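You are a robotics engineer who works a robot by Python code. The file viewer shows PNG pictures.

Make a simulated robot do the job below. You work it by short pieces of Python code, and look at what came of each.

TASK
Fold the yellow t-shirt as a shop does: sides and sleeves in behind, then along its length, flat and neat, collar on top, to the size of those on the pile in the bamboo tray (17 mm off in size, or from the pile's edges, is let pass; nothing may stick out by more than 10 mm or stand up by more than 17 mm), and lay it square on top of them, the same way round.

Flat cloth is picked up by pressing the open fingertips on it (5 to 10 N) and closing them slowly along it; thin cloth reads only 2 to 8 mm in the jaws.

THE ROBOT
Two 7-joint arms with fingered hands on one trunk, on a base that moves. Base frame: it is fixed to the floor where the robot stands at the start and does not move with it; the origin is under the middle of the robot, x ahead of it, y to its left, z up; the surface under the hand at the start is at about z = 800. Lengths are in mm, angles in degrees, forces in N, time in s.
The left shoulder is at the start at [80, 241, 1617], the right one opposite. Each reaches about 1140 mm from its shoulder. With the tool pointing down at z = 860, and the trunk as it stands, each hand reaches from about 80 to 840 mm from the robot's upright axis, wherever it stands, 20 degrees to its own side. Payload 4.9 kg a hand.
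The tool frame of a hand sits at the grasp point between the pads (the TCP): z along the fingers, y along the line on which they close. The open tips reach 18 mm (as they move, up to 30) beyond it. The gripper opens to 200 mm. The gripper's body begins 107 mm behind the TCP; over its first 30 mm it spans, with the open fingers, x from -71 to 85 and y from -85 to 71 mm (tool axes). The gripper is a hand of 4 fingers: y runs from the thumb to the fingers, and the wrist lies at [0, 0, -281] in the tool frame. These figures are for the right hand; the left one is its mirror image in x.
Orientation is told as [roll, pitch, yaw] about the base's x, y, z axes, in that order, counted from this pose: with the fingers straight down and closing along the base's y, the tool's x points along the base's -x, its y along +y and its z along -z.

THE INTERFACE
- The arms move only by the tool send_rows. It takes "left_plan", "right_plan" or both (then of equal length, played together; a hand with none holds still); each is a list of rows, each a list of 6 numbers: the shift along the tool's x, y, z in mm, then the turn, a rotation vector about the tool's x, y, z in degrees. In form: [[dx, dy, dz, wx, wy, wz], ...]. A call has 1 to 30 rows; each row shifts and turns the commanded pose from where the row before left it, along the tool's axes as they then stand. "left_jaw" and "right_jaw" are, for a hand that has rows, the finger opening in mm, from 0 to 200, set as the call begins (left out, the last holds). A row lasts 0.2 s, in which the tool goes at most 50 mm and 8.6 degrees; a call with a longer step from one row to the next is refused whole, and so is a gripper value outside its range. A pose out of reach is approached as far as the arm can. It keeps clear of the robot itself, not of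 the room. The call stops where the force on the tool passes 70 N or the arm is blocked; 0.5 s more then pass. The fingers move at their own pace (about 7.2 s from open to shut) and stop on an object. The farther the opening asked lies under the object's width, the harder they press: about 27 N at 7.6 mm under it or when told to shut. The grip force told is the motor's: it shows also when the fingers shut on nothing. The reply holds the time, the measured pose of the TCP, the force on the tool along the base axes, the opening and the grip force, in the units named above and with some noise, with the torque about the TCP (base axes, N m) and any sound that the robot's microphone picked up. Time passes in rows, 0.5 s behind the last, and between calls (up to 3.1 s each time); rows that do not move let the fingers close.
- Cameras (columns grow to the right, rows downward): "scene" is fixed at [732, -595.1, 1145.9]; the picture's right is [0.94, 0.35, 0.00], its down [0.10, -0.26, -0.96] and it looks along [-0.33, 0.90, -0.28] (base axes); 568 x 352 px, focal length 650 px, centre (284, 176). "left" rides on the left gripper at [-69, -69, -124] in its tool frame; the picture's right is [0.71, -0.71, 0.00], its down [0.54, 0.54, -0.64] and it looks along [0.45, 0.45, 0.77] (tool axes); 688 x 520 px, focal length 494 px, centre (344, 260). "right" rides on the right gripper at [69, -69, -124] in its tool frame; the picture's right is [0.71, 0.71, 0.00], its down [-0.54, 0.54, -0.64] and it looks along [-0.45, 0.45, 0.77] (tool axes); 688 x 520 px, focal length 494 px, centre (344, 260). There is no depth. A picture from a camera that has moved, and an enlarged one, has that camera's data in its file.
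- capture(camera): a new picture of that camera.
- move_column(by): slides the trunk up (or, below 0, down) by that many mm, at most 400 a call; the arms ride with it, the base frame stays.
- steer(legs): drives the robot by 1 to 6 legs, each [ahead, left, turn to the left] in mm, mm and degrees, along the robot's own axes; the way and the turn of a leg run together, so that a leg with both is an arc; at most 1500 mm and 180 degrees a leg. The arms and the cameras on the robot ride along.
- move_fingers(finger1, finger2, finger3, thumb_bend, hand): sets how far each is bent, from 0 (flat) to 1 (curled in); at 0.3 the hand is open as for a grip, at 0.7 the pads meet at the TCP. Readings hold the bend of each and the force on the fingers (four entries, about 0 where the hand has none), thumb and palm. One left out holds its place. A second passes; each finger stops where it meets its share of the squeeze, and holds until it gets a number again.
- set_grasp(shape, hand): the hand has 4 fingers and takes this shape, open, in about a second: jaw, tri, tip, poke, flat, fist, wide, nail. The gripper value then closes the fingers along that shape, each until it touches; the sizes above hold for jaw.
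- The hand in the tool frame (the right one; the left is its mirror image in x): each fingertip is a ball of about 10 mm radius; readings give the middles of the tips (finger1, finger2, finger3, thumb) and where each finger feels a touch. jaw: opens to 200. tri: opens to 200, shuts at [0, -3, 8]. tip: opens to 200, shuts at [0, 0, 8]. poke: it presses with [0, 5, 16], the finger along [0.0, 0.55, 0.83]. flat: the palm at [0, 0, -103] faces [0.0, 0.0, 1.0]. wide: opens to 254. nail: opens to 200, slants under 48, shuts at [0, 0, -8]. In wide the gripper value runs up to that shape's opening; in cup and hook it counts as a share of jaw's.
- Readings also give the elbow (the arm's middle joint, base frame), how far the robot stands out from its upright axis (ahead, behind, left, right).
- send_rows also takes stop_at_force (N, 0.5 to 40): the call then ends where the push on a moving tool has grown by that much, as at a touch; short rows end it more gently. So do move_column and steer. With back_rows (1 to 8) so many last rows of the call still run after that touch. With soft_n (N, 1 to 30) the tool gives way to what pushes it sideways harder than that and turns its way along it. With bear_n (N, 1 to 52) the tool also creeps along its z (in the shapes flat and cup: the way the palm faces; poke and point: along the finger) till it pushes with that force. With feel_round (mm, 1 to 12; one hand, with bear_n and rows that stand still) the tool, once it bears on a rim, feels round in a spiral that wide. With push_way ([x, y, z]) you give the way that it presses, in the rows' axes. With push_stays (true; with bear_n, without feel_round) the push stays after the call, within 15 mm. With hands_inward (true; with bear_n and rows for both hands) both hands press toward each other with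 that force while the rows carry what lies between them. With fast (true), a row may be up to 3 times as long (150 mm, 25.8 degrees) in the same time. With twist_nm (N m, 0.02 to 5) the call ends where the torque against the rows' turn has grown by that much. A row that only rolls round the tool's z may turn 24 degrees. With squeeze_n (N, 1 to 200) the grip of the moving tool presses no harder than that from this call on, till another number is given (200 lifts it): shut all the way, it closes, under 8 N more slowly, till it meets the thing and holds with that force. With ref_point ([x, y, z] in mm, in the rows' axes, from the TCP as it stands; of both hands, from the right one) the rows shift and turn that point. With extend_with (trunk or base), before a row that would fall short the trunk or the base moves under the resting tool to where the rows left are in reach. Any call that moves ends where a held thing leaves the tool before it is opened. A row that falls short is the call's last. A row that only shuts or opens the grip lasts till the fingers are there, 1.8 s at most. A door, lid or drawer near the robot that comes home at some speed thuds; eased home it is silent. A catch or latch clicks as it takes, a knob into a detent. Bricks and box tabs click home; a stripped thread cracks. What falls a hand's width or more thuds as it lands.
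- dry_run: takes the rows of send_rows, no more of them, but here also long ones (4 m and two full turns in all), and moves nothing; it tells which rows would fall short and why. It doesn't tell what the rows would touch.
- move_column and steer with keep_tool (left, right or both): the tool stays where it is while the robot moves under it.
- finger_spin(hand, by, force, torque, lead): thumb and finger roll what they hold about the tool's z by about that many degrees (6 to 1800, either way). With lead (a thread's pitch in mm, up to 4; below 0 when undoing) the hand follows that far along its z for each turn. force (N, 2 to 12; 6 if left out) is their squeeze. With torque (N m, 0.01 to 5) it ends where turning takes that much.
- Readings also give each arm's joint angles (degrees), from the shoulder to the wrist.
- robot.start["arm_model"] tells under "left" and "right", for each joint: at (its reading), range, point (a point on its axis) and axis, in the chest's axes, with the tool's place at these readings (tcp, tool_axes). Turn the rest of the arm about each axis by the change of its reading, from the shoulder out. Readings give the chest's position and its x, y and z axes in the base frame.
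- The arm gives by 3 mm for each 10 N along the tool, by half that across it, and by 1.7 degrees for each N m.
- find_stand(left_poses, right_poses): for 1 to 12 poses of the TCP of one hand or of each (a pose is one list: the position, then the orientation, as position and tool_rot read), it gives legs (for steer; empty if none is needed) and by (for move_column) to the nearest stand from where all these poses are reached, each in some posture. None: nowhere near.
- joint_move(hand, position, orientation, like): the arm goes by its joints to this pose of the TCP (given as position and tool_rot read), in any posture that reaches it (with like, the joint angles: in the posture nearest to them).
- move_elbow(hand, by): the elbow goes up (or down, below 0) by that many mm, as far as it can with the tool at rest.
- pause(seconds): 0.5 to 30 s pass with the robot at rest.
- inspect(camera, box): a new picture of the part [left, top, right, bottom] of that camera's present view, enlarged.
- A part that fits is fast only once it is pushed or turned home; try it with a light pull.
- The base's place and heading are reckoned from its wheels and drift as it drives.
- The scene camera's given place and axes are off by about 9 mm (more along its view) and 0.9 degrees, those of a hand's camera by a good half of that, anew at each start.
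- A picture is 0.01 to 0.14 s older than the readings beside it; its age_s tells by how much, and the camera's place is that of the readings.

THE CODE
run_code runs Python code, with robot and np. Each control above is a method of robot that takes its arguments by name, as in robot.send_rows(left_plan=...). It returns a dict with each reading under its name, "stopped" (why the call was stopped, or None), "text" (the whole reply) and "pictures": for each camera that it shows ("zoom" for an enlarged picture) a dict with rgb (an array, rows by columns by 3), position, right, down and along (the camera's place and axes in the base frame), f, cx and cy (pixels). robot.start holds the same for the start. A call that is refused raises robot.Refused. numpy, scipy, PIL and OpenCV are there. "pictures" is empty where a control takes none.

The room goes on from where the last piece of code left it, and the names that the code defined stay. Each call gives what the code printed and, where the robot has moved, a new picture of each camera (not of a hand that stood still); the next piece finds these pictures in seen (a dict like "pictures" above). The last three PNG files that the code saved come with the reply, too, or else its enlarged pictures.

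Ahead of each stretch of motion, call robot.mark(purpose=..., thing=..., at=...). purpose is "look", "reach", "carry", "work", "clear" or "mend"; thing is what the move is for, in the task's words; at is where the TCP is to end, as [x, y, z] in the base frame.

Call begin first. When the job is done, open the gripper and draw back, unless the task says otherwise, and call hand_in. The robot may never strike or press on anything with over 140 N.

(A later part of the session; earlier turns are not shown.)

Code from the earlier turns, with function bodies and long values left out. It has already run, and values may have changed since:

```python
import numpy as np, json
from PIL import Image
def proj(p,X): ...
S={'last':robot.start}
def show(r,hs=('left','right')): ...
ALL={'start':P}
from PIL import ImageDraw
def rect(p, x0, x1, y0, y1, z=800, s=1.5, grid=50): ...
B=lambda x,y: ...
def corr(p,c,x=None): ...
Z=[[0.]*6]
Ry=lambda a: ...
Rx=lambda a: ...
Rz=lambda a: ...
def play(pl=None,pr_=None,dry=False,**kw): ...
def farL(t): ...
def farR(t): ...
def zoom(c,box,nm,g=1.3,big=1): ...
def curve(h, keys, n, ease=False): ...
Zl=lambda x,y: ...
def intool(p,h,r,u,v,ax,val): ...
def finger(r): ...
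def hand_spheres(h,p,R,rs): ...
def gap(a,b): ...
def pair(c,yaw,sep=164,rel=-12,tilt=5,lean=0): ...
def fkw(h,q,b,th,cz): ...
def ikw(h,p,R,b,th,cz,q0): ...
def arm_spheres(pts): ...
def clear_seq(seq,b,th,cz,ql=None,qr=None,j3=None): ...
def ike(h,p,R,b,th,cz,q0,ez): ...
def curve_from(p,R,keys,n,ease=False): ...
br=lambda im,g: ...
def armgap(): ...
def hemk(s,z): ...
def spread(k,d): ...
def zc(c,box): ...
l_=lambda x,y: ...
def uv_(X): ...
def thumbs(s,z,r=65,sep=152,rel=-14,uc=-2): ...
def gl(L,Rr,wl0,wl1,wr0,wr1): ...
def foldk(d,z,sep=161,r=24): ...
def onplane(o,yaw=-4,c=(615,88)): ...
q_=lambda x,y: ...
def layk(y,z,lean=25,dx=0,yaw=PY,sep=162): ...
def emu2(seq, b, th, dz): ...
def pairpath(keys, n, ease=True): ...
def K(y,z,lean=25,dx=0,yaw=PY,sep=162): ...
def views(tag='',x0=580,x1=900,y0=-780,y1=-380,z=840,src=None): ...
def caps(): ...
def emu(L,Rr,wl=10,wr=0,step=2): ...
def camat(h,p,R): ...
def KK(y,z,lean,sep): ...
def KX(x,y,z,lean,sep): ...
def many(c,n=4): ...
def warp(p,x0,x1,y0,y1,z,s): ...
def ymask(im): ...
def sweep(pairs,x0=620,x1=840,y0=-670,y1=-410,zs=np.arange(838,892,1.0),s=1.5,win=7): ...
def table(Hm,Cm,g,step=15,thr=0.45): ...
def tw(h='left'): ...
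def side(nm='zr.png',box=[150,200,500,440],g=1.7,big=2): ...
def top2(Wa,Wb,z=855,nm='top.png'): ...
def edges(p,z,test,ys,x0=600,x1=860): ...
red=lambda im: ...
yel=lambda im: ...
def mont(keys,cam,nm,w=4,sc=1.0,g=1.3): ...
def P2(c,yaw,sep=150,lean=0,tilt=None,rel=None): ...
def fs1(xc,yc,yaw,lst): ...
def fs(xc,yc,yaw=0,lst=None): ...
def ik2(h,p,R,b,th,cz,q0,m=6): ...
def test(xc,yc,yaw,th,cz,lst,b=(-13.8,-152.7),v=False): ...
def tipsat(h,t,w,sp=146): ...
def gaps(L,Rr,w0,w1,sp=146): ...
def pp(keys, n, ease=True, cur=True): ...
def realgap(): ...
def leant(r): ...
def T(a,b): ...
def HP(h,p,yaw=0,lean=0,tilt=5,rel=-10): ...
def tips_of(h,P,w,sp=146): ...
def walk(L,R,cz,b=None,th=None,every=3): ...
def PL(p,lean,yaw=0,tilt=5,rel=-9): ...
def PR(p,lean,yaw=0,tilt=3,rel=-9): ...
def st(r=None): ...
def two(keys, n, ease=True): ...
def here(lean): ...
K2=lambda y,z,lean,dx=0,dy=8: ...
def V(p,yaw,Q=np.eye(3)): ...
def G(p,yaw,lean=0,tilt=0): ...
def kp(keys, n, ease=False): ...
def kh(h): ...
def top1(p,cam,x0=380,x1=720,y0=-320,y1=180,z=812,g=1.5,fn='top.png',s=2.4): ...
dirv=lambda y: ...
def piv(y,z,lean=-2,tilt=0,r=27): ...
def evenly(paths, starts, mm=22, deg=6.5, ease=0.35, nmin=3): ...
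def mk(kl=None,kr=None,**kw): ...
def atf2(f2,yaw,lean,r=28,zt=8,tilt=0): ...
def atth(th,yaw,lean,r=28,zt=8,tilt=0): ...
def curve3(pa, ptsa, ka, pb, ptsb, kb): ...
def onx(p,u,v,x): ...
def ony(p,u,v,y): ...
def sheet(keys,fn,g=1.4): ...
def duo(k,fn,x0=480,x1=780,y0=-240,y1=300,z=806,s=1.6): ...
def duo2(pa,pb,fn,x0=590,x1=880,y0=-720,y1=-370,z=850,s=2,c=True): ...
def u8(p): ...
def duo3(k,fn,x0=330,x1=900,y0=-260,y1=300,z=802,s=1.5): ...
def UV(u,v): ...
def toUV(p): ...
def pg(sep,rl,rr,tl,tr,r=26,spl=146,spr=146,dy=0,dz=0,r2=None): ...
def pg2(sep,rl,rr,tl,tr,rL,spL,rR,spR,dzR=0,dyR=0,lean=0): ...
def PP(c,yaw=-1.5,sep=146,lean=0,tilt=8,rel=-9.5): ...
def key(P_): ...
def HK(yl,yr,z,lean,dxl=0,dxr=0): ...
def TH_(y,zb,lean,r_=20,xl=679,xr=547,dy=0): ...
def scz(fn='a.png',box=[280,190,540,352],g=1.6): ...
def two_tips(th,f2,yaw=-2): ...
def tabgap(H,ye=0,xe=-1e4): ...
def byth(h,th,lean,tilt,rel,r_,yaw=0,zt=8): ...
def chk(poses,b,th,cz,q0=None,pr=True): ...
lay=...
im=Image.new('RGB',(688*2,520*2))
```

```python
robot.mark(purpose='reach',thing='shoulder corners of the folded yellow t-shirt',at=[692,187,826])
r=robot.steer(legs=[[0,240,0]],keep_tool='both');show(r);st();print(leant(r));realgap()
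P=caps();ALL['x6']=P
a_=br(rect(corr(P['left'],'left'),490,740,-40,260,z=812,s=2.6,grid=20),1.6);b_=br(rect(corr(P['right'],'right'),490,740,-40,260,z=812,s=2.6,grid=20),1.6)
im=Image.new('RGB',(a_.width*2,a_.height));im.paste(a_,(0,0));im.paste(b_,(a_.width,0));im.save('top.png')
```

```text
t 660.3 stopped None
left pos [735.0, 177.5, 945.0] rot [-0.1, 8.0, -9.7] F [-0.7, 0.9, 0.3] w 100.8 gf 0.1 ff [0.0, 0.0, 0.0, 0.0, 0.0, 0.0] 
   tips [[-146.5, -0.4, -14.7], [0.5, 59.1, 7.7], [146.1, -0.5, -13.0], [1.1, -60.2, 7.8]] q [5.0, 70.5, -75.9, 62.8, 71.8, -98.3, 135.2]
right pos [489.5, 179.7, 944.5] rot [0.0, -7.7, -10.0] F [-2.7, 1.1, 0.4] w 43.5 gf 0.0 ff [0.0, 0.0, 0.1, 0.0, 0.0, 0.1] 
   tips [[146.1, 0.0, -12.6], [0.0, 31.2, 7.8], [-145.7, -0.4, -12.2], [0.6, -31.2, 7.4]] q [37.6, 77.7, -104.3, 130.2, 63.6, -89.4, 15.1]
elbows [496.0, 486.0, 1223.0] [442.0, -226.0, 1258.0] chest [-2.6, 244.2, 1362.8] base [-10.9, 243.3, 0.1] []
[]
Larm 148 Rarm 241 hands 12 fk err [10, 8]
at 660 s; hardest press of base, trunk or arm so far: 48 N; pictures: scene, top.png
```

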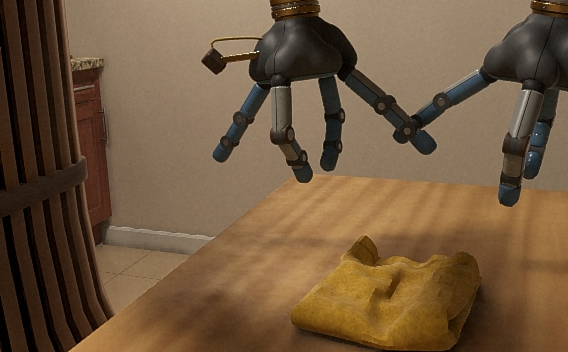

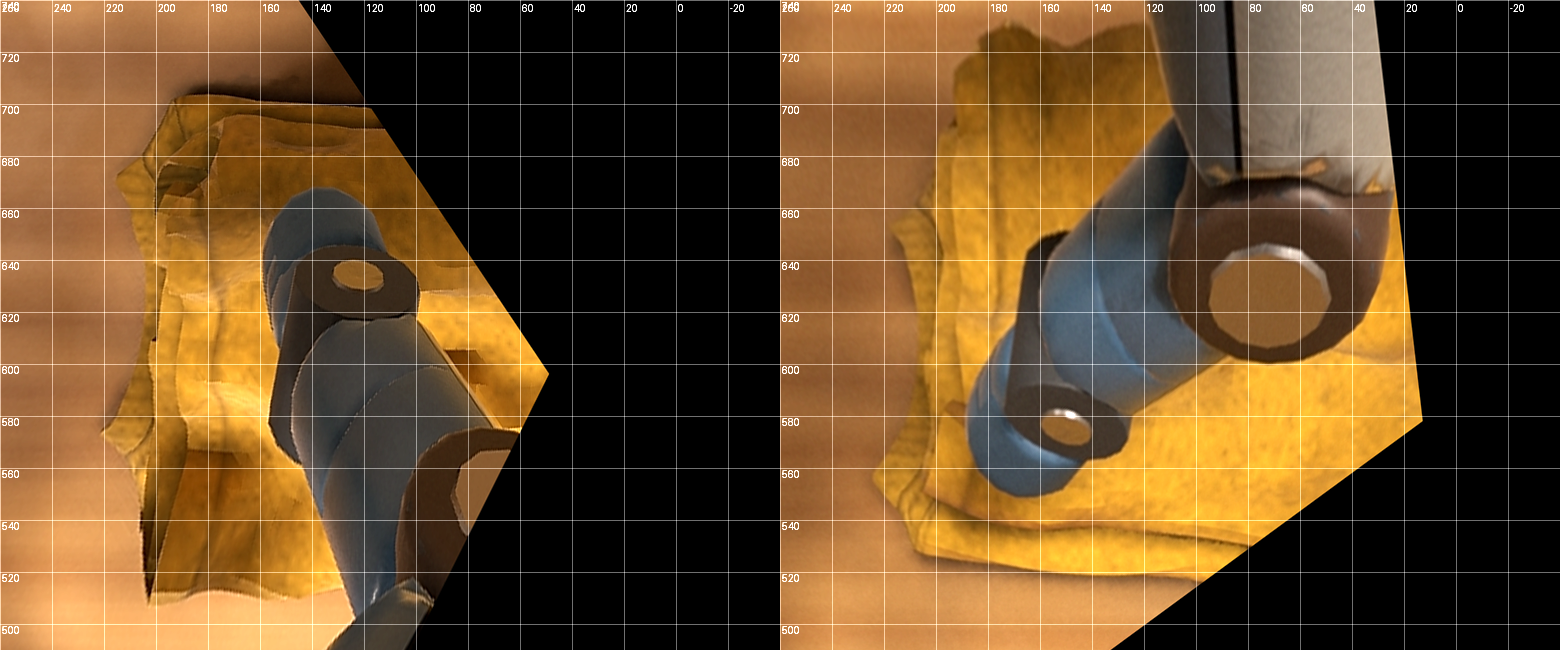

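```python
def TT(c,yaw,lean,tl=9,tr=9,r_=32,sep=147,rel=-11,zt=8,dz=0):
    u=Rz(yaw)@np.array([1.,0,0]);c=np.array(c,float)
    return byth('left',c+u*sep/2+[0,0,dz],lean,tl,rel,r_,yaw,zt),byth('right',c-u*sep/2,lean,tr,rel,r_,yaw,zt)
ks=[TT([615,166,905],-3,-3,9,9,sep=195),TT([615,166,868],-4,-4,9,9,sep=149),TT([615,166,823],-4,-4,8.5,8.5)]
L,Rr=mk([key(k[0]) for k in ks],[key(k[1]) for k in ks],mm=11,ease=0.4);print(len(L))
gaps(L,Rr,(100,44),(44,44));walk(L,Rr,1362,every=4)
r=play(L,Rr,left_jaw=44)
if r:
    print(tw('left'),tw('right'));realgap();sB=scz()
    zoom('left',[170,40,520,320],'b.png',1.9,big=1.2);zoom('right',[170,40,520,320],'c.png',1.9,big=1.2)
```

```text
13
gap [14, 17, 20, 20, 17, 12, 10, 7, 7, 6, 6, 6, 6]
maxx 889 low [810, 812]
0 l e0 elb[495, 480, 1222] q[5, 70, -76, 61, 72, -98, 133] r e0 elb[440, -226, 1253] q[37, 77, -104, 128, 63, -88, 14] 148
4 l e0 elb[490, 486, 1209] q[6, 69, -78, 62, 71, -98, 130] r e0 elb[436, -221, 1231] q[37, 74, -105, 123, 60, -84, 14] 128
8 l e0 elb[481, 490, 1185] q[6, 65, -81, 64, 69, -96, 132] r e0 elb[430, -219, 1211] q[37, 72, -108, 118, 57, -80, 12] 99
12 l e0 elb[474, 483, 1169] q[6, 63, -82, 61, 67, -93, 130] r e0 elb[424, -214, 1192] q[37, 69, -110, 114, 54, -77, 10] 93
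t 664.1 stopped None
left pos [697.7, 192.2, 831.8] rot [2.2, 9.2, -14.6] F [-0.6, -1.4, 2.1] w 43.9 gf 0.1 ff [0.1, 0.0, 0.0, 0.0, 0.0, 0.0] 
   tips [[-141.0, 0.1, -7.0], [0.2, 31.5, 8.6], [146.1, -0.5, -13.0], [-0.6, -32.5, 7.3]] q [6.0, 63.1, -81.3, 63.1, 66.4, -93.3, 131.1]
right pos [549.6, 203.4, 834.7] rot [5.9, -7.7, -15.9] F [-3.2, 0.3, 1.6] w 44.5 gf 0.1 ff [0.1, 0.1, 0.1, 0.0, 0.1, 0.1] 
   tips [[146.1, 0.0, -12.6], [0.0, 31.2, 7.8], [-145.7, -0.4, -12.2], [0.0, -31.9, 8.7]] q [37.5, 69.0, -110.4, 115.8, 53.0, -77.8, 11.4]
[[833.4 156.7 816.2]
 [704.4 223.3 824.5]
 [559.9 227.1 868. ]
 [688.8 161.2 823.3]] [[408.4 242.3 827.5]
 [558.9 233.9 830.2]
 [686.5 162.7 866.2]
 [542.7 173.3 822.9]]
Larm 90 Rarm 169 hands 5 fk err [9, 7]
at 664 s; hardest press of base, trunk or arm so far: 48 N; pictures: scene, right, left, a.png, b.png, c.png
```

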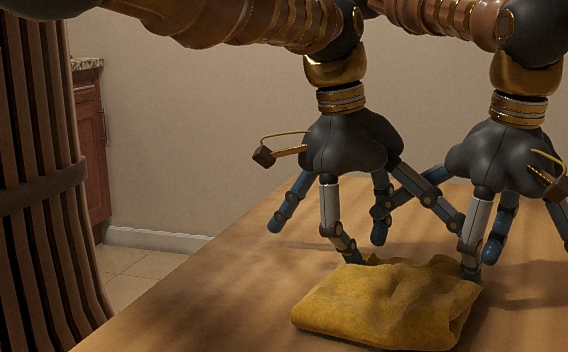

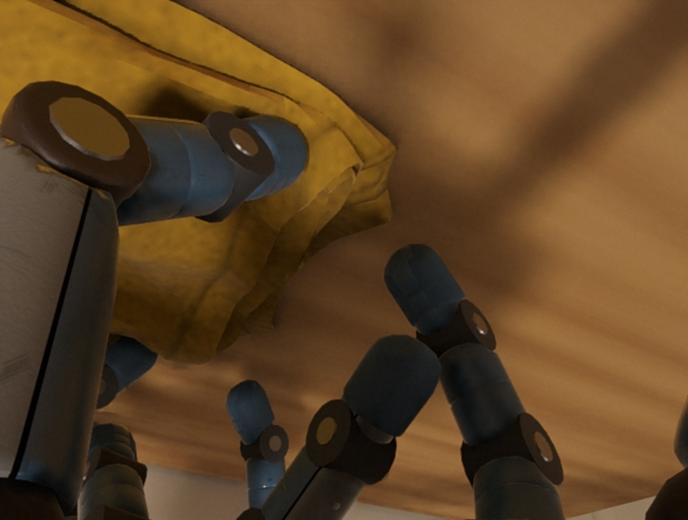

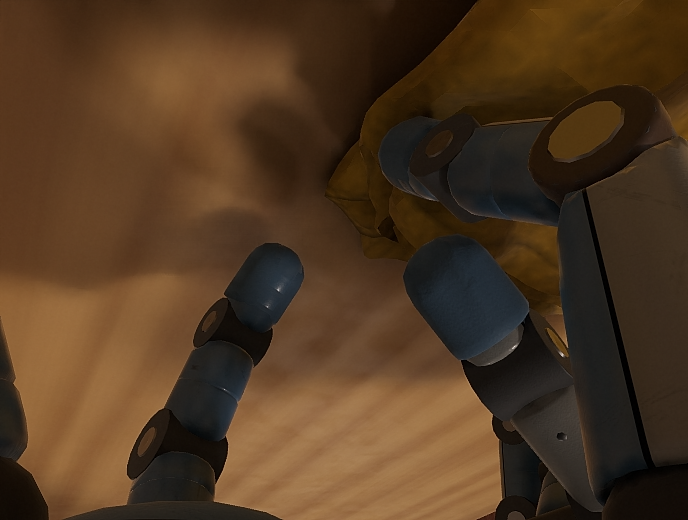

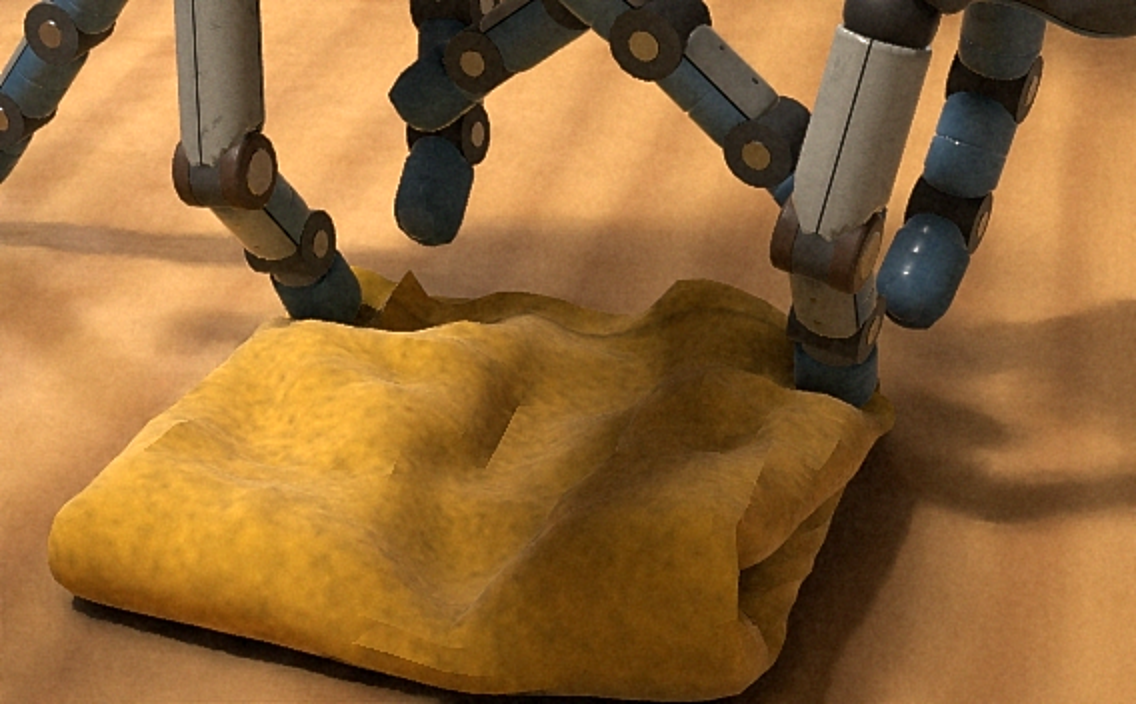

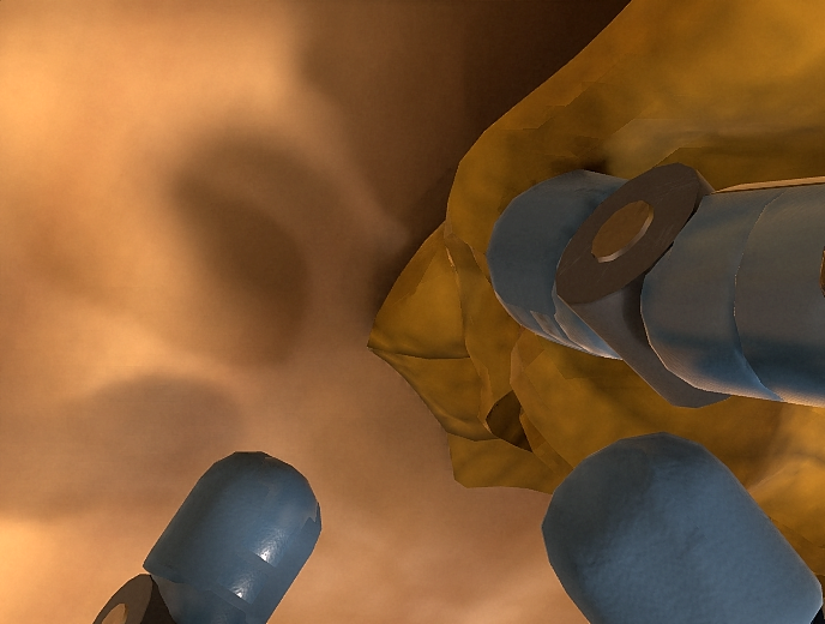

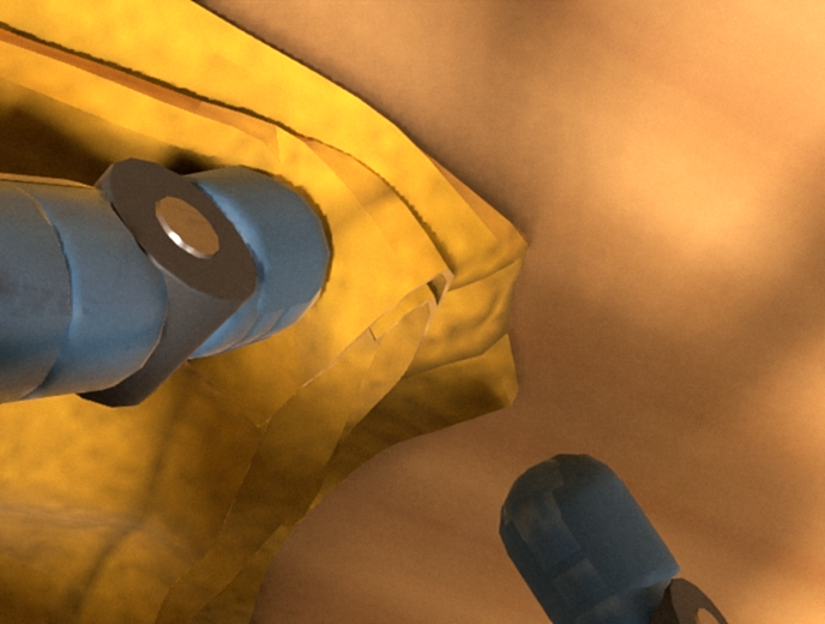

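```python
robot.mark(purpose='work',thing='slide the folded yellow t-shirt until its collar end overhangs the table end',at=[692,660,826])
ks=[TT([615.5,167,818],-4,-3.5,7,8,sep=147)]
L,Rr=mk([key(k[0]) for k in ks],[key(k[1]) for k in ks],mm=3,ease=0.3)
r=play(L,Rr)
r=robot.send_rows(left_plan=Z*4,right_plan=Z*4,bear_n=4.5);show(r);print(tw('left'),tw('right'))
zl_=tw('left')[3][2];zr_=tw('right')[3][2]
ks=[TT([615.5,197,zr_],0,-3.5,7,8,sep=147,dz=zl_-zr_)]
L,Rr=mk([key(k[0]) for k in ks],[key(k[1]) for k in ks],mm=5,ease=0.4)
r=play(L,Rr,bear_n=4.5);print(tw('left'),tw('right'));realgap();sB=scz()
zoom('left',[170,40,520,320],'b.png',1.9,big=1.2);zoom('right',[170,40,520,320],'c.png',1.9,big=1.2)
```

```text
t 665.1 stopped None
left pos [697.4, 192.3, 827.8] rot [2.2, 7.7, -14.6] F [0.2, -0.3, 2.6] w 43.7 gf 0.1 ff [0.0, 0.0, 0.1, 0.0, 0.0, 0.1] 
   tips [[-141.0, 0.1, -7.0], [0.2, 31.5, 8.6], [146.1, -0.5, -13.0], [-0.5, -30.8, 7.9]] q [6.9, 62.5, -81.7, 64.8, 65.1, -92.3, 131.9]
right pos [548.5, 202.2, 829.1] rot [4.9, -7.1, -15.2] F [-3.2, 0.4, 3.0] w 42.4 gf 0.0 ff [0.0, 0.0, 0.1, 0.1, 0.0, 0.1] 
   tips [[146.1, 0.0, -12.6], [0.0, 31.2, 7.8], [-145.7, -0.4, -12.2], [0.5, -30.9, 7.8]] q [37.0, 68.9, -110.6, 114.8, 53.8, -78.0, 10.4]
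t 666.3 stopped None
left pos [697.6, 193.1, 826.7] rot [2.1, 7.7, -14.6] F [0.9, -0.3, 3.2] w 43.0 gf 0.0 ff [0.0, 0.0, 0.1, 0.0, 0.0, 0.1] 
   tips [[-141.0, 0.1, -7.0], [0.2, 31.5, 8.6], [146.1, -0.5, -13.0], [-0.2, -32.4, 7.4]] q [7.0, 62.4, -81.7, 64.8, 65.0, -92.2, 131.8]
right pos [549.0, 202.6, 828.1] rot [4.8, -7.1, -15.2] F [-3.8, -0.2, 4.5] w 44.3 gf 0.0 ff [0.0, 0.0, 0.1, 0.0, 0.0, 0.0] 
   tips [[146.1, 0.0, -12.6], [0.0, 31.2, 7.8], [-145.7, -0.4, -12.2], [-0.4, -32.1, 7.3]] q [36.9, 68.8, -110.6, 114.5, 53.8, -78.0, 10.3]
[[833.7 157.5 814.7]
 [704.5 224.2 819.4]
 [558.9 228.2 859.1]
 [688.6 162.3 818.2]] [[407.3 240.  822.5]
 [557.9 233.1 823. ]
 [686.7 163.7 858.1]
 [542.3 171.9 818.3]]
t 668.1 stopped None
left pos [695.2, 227.6, 825.4] rot [2.1, 7.2, -10.5] F [-0.9, -1.9, 3.9] w 44.3 gf 0.1 ff [0.0, 0.0, 0.0, 0.1, 0.0, 0.0] 
   tips [[-141.0, 0.1, -7.0], [0.2, 31.5, 8.6], [146.1, -0.5, -13.0], [-0.2, -32.4, 7.4]] q [12.1, 60.8, -81.7, 69.5, 63.3, -93.3, 135.1]
right pos [546.9, 227.4, 829.4] rot [4.7, -6.9, -11.7] F [-2.9, -1.5, 3.8] w 42.8 gf 0.0 ff [0.0, 0.1, 0.0, 0.1, 0.2, 0.0] 
   tips [[146.1, 0.0, -12.6], [0.0, 31.2, 7.8], [-145.7, -0.4, -12.2], [-0.7, -32.0, 9.2]] q [33.8, 68.6, -109.6, 113.3, 54.5, -78.1, 8.4]
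[[833.6 201.8 814.7]
 [699.9 259.1 818. ]
 [554.1 252.8 856.6]
 [688.5 196.2 816.9]] [[403.2 256.1 824.3]
 [553.9 258.3 824.2]
 [686.8 197.  858.9]
 [542.7 196.5 817.8]]
Larm 88 Rarm 154 hands 1 fk err [9, 7]
at 668 s; hardest press of base, trunk or arm so far: 48 N; pictures: scene, right, left, a.png, b.png, c.png
```

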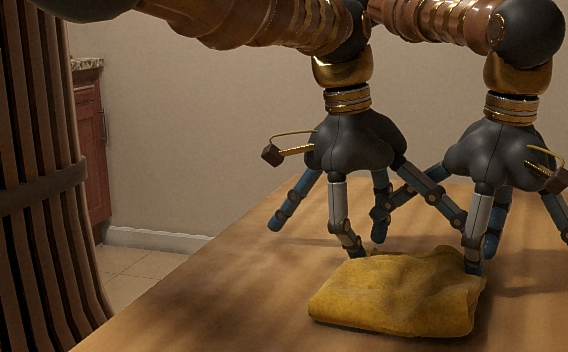

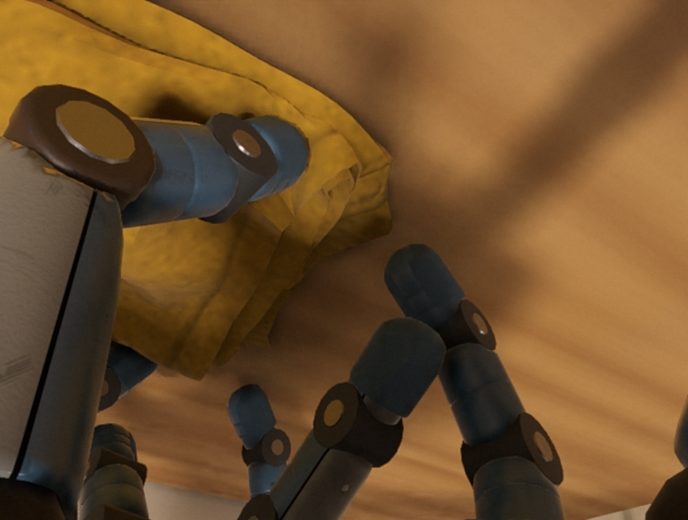

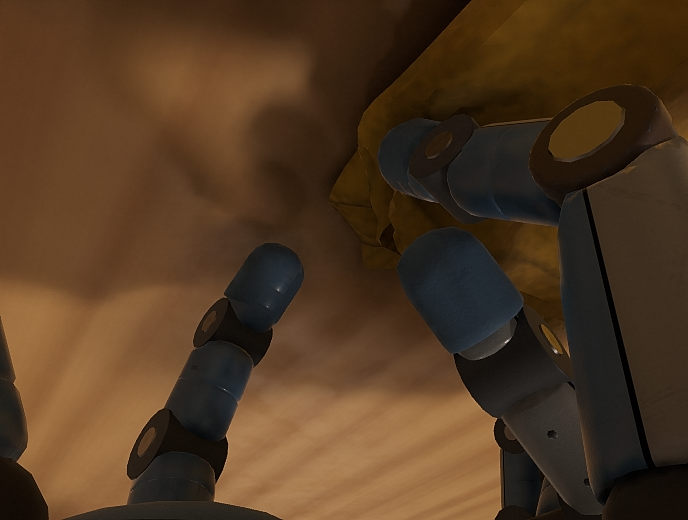

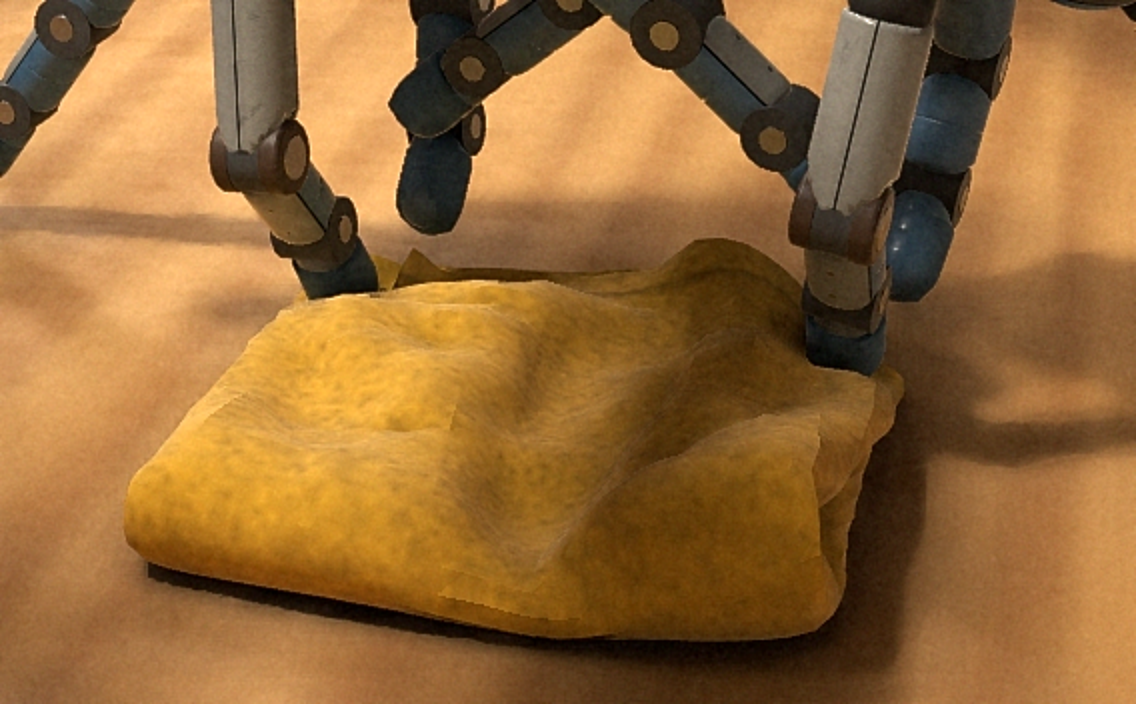

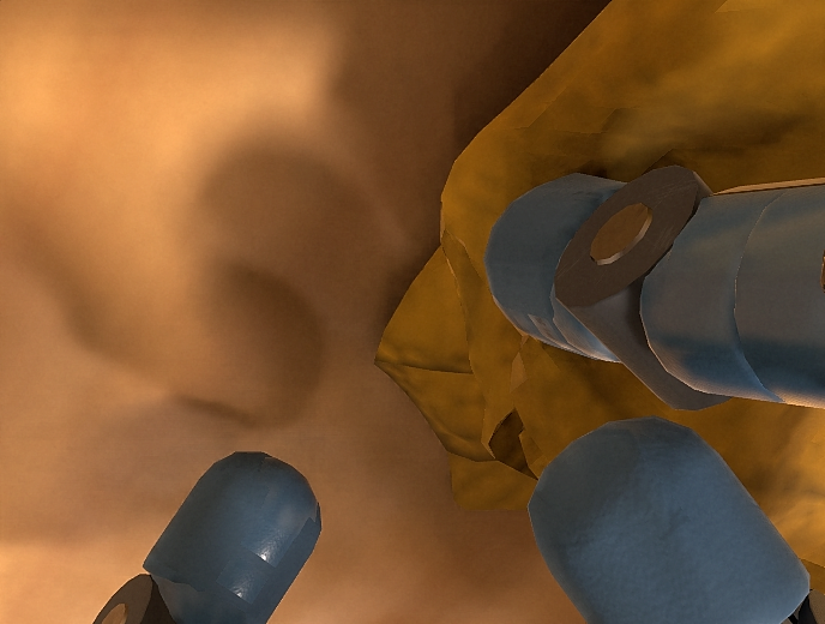

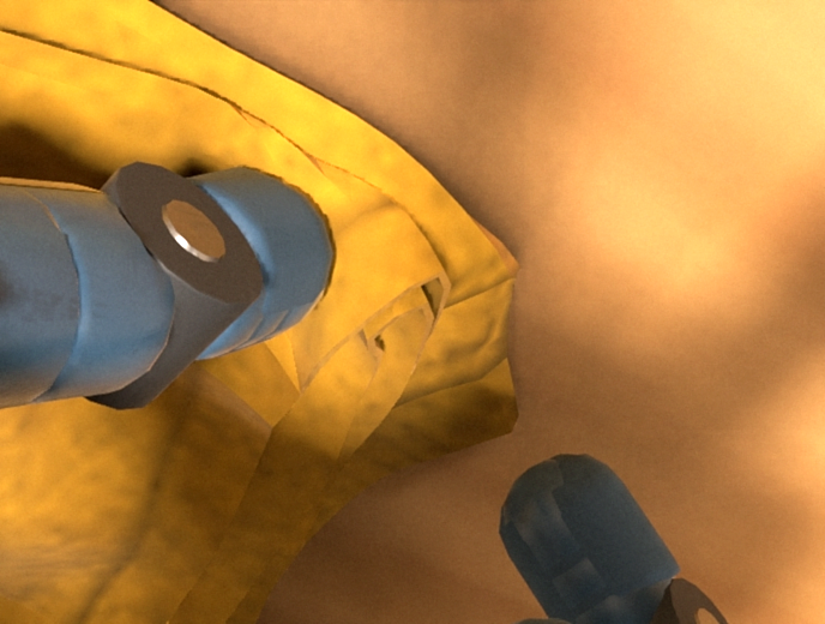

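```python
r=robot.send_rows(left_plan=Z*2,right_plan=Z*2,bear_n=4.5,push_stays=True);show(r)
r=robot.steer(legs=[[0,380,0]]);show(r);st();print(r['text'][-330:]);print(tw('left'),tw('right'));realgap()
sB=scz(box=[280,140,520,290])
zl=corr(zoom('left',[170,40,520,320],'b.png',1.9,big=1.2),'left');zr=corr(zoom('right',[170,40,520,320],'c.png',1.9,big=1.2),'right')
```

```text
t 668.9 stopped None
left pos [695.4, 227.4, 825.8] rot [2.0, 7.3, -10.5] F [-1.2, -1.9, 4.6] w 42.4 gf 0.1 ff [0.0, 0.1, 0.0, 0.0, 0.0, 0.0] 
   tips [[-141.0, 0.1, -7.0], [0.2, 31.5, 8.6], [146.1, -0.5, -13.0], [0.1, -30.9, 8.1]] q [12.1, 60.8, -81.7, 69.4, 63.4, -93.3, 135.0]
right pos [546.8, 227.6, 829.1] rot [4.8, -6.9, -11.7] F [-2.9, -1.2, 2.7] w 44.9 gf 0.2 ff [0.0, 0.0, 0.0, 0.0, 0.0, 0.0] 
   tips [[146.1, 0.0, -12.6], [0.0, 31.2, 7.8], [-145.7, -0.4, -12.2], [-0.4, -32.0, 7.9]] q [33.8, 68.6, -109.6, 113.3, 54.5, -78.0, 8.4]
t 671.9 stopped None
left pos [693.6, 612.0, 825.5] rot [2.1, 7.3, -10.3] F [-1.0, -1.4, 3.9] w 44.1 gf 0.0 ff [0.0, 0.1, 0.0, 0.0, 0.0, 0.1] 
   tips [[-141.0, 0.1, -7.0], [0.2, 31.5, 8.6], [146.1, -0.5, -13.0], [0.1, -30.9, 8.1]] q [12.1, 60.8, -81.7, 69.3, 63.4, -93.3, 135.0]
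right pos [544.5, 611.3, 829.1] rot [4.9, -6.9, -11.5] F [-3.4, -0.4, 2.7] w 44.9 gf 0.1 ff [0.1, 0.0, 0.0, 0.0, 0.1, 0.0] 
   tips [[146.1, 0.0, -12.6], [0.0, 31.2, 7.8], [-145.7, -0.4, -12.2], [-0.2, -30.7, 7.2]] q [33.9, 68.5, -109.6, 113.3, 54.4, -77.9, 8.4]
elbows [458.0, 914.0, 1151.0] [435.0, 193.0, 1187.0] chest [-5.4, 625.3, 1363.5] base [-11.1, 627.9, 0.8] []
: [435.0, 193.0, 1187.0]
trunk travel left (down, up): [-381.0, 459.0]
robot x, y, heading: [-11.1, 627.9, 0.8]
stands out: [860.0, 300.0, 370.0, 510.0]
chest position: [-5.4, 625.3, 1363.5]
chest axes: [[0.9999, 0.0104, -0.0049], [-0.0104, 0.9999, 0.0005], [0.0049, -0.0005, 1.0]]
hardest press of base, trunk or arm so far: 48 N
[[832.1 586.7 814.5]
 [698.2 643.5 818.1]
 [552.5 636.7 856.9]
 [686.9 582.1 816.4]] [[400.7 639.5 824. ]
 [551.4 642.3 824. ]
 [684.5 581.3 858.6]
 [539.9 581.7 819.4]]
Larm 96 Rarm 152 hands 1 fk err [8, 7]
at 672 s; hardest press of base, trunk or arm so far: 48 N; pictures: scene, right, left, a.png, b.png, c.png
```

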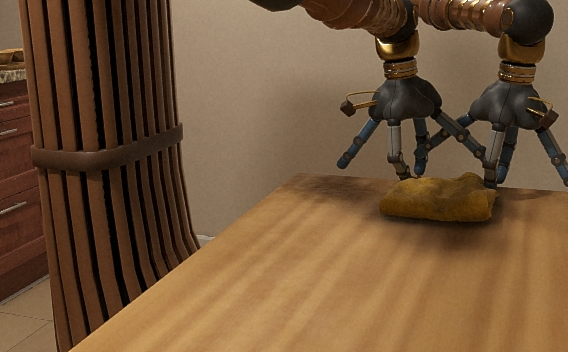

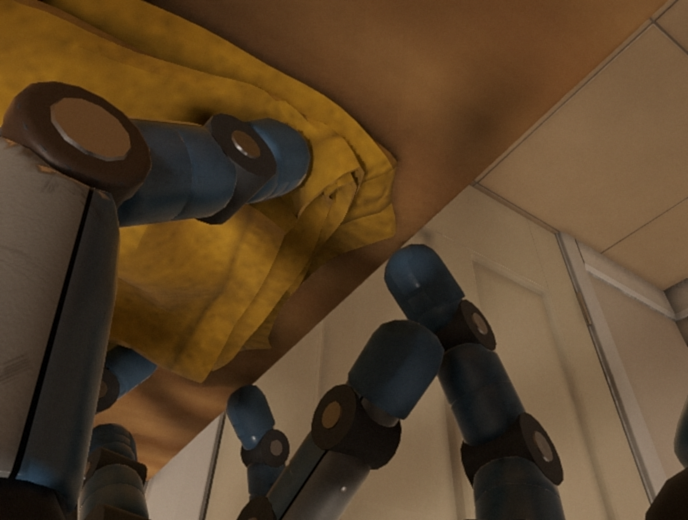

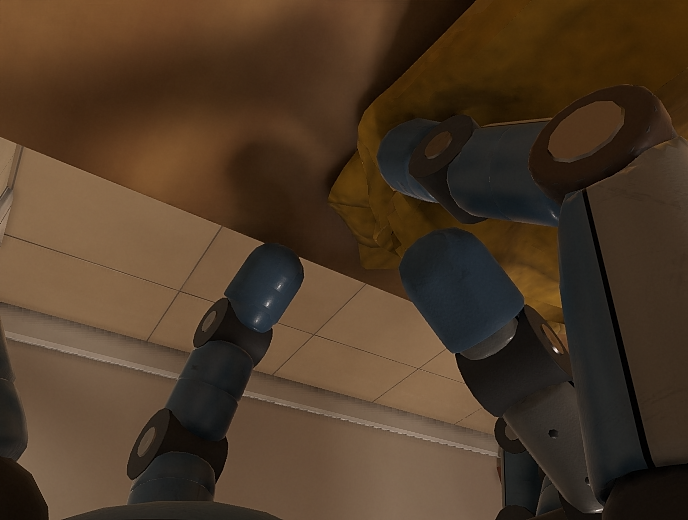

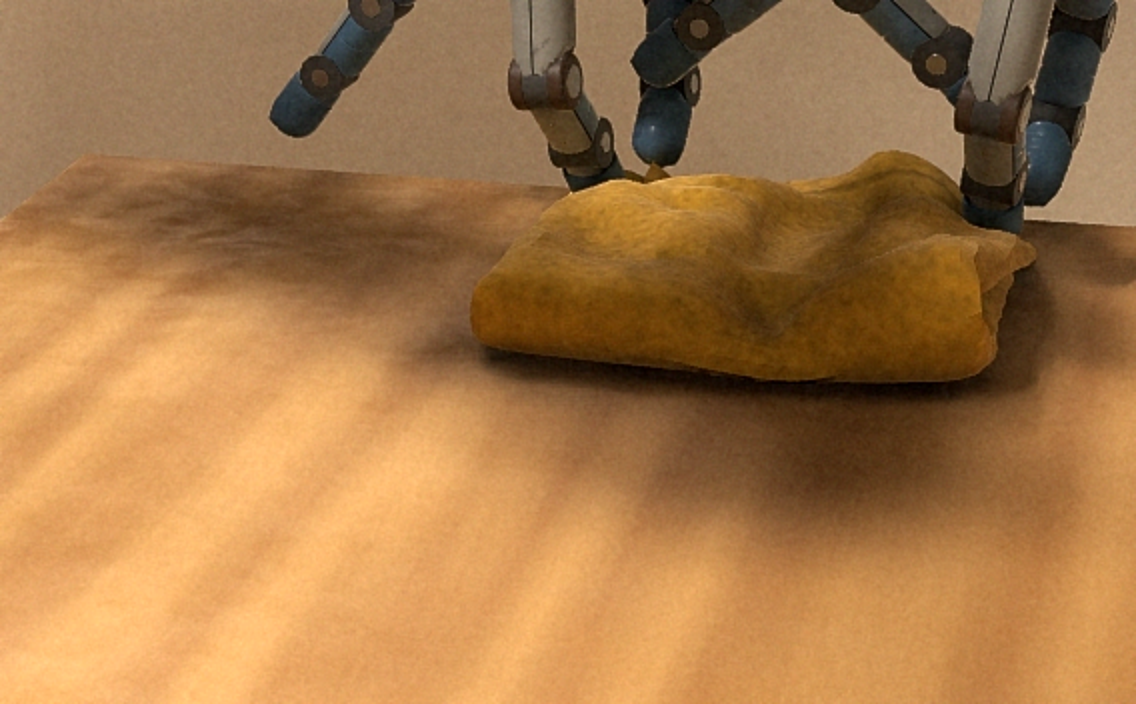

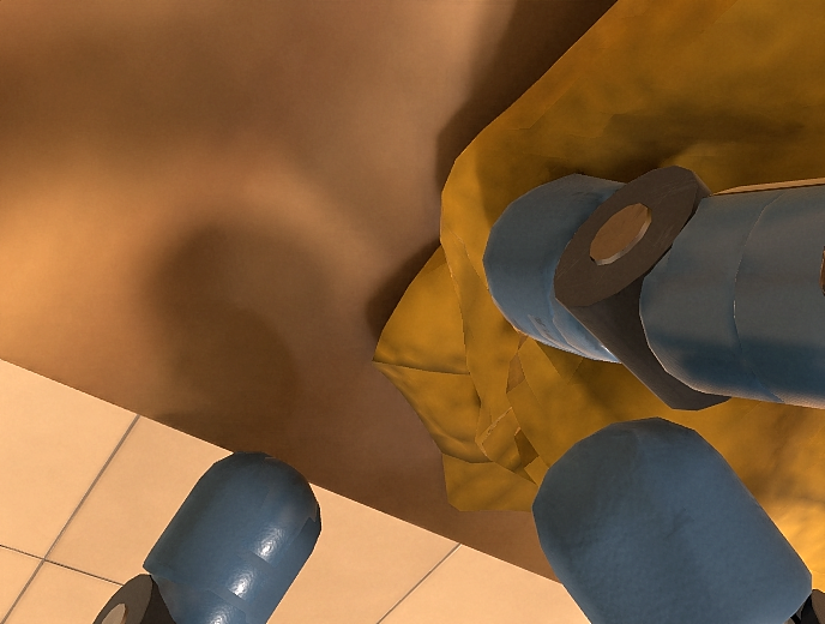

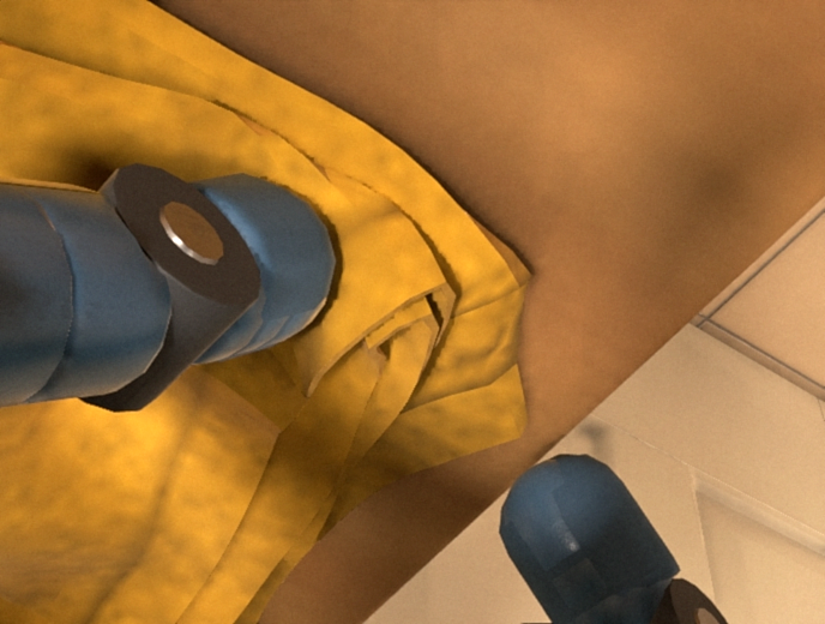

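```python
import inspect as _i
st()
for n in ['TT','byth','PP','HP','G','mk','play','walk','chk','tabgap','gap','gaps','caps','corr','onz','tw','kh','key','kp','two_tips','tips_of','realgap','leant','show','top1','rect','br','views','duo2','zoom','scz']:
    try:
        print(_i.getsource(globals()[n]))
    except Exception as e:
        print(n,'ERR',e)
```

```text
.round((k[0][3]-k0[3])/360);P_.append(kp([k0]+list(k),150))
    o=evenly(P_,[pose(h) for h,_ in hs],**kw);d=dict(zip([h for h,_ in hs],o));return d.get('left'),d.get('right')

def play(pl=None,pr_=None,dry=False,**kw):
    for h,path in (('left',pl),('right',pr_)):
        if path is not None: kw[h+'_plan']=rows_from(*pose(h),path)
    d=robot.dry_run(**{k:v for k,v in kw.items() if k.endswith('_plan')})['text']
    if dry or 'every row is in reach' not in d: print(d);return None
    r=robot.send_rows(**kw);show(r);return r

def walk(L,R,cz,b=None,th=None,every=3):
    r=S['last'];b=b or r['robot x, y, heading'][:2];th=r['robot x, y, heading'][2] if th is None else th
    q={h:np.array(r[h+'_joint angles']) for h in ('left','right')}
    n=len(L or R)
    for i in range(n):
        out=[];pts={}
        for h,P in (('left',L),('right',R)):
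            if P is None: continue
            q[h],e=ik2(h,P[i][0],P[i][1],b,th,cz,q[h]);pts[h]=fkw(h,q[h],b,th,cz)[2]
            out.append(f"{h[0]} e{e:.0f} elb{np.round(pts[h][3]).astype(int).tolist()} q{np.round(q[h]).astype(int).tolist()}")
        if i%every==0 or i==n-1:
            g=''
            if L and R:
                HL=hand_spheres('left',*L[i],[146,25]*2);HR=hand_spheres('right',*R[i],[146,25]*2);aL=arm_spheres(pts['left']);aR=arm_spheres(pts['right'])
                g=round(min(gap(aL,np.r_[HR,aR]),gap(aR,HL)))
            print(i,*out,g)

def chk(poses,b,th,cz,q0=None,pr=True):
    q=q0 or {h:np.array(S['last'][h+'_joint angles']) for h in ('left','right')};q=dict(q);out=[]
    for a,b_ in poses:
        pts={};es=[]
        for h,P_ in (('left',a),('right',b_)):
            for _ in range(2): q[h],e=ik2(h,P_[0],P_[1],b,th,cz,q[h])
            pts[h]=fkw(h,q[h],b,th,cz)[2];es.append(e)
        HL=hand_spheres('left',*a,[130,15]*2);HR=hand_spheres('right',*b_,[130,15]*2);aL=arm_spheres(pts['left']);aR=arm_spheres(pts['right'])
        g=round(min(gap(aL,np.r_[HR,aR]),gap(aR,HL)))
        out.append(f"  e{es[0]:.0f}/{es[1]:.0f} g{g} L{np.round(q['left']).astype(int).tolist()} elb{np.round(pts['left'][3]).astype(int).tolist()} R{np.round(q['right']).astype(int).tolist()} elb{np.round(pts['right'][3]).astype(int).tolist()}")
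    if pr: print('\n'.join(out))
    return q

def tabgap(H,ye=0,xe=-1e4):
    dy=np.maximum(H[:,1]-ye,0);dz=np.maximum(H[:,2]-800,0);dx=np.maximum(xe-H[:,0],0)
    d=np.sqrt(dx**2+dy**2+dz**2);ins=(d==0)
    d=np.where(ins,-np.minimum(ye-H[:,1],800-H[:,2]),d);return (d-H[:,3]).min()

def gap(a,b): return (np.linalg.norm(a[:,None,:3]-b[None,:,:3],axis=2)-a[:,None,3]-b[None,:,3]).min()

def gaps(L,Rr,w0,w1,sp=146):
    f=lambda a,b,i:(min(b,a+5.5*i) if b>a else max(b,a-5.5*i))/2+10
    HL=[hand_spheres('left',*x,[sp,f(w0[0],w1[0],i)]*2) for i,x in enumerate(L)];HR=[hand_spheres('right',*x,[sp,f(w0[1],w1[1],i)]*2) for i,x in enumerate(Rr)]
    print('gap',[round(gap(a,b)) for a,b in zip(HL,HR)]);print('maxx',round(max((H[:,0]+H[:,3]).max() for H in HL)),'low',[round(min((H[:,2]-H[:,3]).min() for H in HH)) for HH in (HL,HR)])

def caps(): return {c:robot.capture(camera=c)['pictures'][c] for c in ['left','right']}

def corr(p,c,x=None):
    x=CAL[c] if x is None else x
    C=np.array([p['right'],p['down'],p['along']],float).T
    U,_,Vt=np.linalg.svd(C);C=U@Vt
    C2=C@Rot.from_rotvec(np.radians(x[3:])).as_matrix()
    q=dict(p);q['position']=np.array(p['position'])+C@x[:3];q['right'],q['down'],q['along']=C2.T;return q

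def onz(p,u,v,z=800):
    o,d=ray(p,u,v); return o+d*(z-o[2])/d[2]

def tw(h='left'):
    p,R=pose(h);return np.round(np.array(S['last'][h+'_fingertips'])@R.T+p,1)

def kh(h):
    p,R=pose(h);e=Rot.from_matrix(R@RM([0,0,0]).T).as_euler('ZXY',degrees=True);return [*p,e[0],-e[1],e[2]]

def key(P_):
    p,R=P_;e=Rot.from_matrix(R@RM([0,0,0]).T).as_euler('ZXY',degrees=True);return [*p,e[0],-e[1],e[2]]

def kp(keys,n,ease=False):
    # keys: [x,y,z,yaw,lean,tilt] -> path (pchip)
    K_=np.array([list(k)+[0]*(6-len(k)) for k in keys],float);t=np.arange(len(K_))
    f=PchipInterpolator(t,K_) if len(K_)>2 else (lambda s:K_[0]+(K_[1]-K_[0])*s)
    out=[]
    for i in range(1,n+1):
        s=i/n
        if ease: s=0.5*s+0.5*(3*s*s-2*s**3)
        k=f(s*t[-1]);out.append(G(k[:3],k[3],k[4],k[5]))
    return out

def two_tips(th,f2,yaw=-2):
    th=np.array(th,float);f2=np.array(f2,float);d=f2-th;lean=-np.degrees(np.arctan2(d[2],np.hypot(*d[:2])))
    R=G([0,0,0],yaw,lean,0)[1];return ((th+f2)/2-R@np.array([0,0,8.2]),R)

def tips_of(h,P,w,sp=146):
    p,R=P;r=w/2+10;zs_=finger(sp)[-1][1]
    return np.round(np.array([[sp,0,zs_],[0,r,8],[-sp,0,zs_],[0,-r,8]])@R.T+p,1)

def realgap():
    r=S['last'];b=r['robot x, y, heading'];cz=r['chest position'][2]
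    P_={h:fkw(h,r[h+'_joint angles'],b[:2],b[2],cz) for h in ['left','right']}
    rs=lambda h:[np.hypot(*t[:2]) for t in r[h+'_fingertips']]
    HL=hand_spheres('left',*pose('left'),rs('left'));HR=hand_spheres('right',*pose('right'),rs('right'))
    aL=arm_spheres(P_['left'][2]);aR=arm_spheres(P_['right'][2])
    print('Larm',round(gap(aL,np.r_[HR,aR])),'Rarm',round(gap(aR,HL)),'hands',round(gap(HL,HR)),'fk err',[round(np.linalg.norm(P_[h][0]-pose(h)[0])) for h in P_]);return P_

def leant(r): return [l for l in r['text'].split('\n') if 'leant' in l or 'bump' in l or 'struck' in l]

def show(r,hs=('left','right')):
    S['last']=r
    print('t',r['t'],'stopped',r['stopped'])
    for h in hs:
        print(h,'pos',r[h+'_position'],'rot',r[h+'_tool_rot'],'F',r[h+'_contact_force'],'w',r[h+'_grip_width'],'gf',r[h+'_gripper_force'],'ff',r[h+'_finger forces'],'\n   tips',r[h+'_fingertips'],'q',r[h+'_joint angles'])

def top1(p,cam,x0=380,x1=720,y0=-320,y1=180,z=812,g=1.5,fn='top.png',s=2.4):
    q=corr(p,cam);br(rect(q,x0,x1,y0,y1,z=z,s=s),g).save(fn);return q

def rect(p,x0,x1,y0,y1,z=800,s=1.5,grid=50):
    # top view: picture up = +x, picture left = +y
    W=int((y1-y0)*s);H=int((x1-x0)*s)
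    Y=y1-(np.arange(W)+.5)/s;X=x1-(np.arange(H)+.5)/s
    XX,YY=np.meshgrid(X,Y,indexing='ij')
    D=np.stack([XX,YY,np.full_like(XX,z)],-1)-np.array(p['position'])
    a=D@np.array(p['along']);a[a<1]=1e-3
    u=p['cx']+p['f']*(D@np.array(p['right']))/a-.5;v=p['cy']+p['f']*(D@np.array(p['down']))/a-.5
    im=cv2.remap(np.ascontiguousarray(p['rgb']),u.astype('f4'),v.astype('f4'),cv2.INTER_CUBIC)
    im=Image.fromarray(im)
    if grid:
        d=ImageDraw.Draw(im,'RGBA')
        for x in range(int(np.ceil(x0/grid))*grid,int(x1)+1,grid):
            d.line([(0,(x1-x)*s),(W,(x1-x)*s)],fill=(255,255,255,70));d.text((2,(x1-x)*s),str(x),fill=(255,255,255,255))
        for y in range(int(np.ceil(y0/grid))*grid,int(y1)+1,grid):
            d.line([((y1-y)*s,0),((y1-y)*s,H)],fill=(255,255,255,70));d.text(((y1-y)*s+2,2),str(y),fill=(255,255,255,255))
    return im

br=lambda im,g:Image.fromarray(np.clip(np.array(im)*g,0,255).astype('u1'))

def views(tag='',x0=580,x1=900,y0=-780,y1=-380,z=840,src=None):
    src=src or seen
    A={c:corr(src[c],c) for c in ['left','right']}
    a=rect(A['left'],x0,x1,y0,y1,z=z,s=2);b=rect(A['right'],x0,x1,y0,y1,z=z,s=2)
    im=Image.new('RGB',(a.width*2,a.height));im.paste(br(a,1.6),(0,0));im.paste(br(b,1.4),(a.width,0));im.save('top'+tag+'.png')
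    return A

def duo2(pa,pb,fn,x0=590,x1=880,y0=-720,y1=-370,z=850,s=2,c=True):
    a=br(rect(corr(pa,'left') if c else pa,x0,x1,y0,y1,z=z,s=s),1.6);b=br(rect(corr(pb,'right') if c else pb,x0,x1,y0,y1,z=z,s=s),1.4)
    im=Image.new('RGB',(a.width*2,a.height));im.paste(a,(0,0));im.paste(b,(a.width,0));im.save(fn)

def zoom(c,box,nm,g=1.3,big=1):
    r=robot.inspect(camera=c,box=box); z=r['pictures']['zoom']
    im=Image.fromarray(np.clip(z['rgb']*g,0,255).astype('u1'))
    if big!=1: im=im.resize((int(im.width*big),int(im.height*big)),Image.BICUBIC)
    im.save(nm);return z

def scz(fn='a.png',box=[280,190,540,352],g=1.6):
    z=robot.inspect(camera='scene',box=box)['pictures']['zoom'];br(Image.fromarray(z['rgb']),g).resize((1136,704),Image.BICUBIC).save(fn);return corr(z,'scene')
at 672 s; hardest press of base, trunk or arm so far: 48 N; pictures: none, as the robot has not moved
```

```python
c=caps()
br(Image.fromarray(c['left']['rgb']),1.5).resize((1032,780),Image.BICUBIC).save('a.png')
br(Image.fromarray(c['right']['rgb']),1.4).resize((1032,780),Image.BICUBIC).save('b.png')
duo2(c['left'],c['right'],'c.png',x0=460,x1=780,y0=380,y1=760,z=800,s=2)
show(S['last'])
print(tw('left'),tw('right'))
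```

```text
t 671.9 stopped None
left pos [693.6, 612.0, 825.5] rot [2.1, 7.3, -10.3] F [-1.0, -1.4, 3.9] w 44.1 gf 0.0 ff [0.0, 0.1, 0.0, 0.0, 0.0, 0.1] 
   tips [[-141.0, 0.1, -7.0], [0.2, 31.5, 8.6], [146.1, -0.5, -13.0], [0.1, -30.9, 8.1]] q [12.1, 60.8, -81.7, 69.3, 63.4, -93.3, 135.0]
right pos [544.5, 611.3, 829.1] rot [4.9, -6.9, -11.5] F [-3.4, -0.4, 2.7] w 44.9 gf 0.1 ff [0.1, 0.0, 0.0, 0.0, 0.1, 0.0] 
   tips [[146.1, 0.0, -12.6], [0.0, 31.2, 7.8], [-145.7, -0.4, -12.2], [-0.2, -30.7, 7.2]] q [33.9, 68.5, -109.6, 113.3, 54.4, -77.9, 8.4]
[[832.1 586.7 814.5]
 [698.2 643.5 818.1]
 [552.5 636.7 856.9]
 [686.9 582.1 816.4]] [[400.7 639.5 824. ]
 [551.4 642.3 824. ]
 [684.5 581.3 858.6]
 [539.9 581.7 819.4]]
at 672 s; hardest press of base, trunk or arm so far: 48 N; pictures: a.png, b.png, c.png
```

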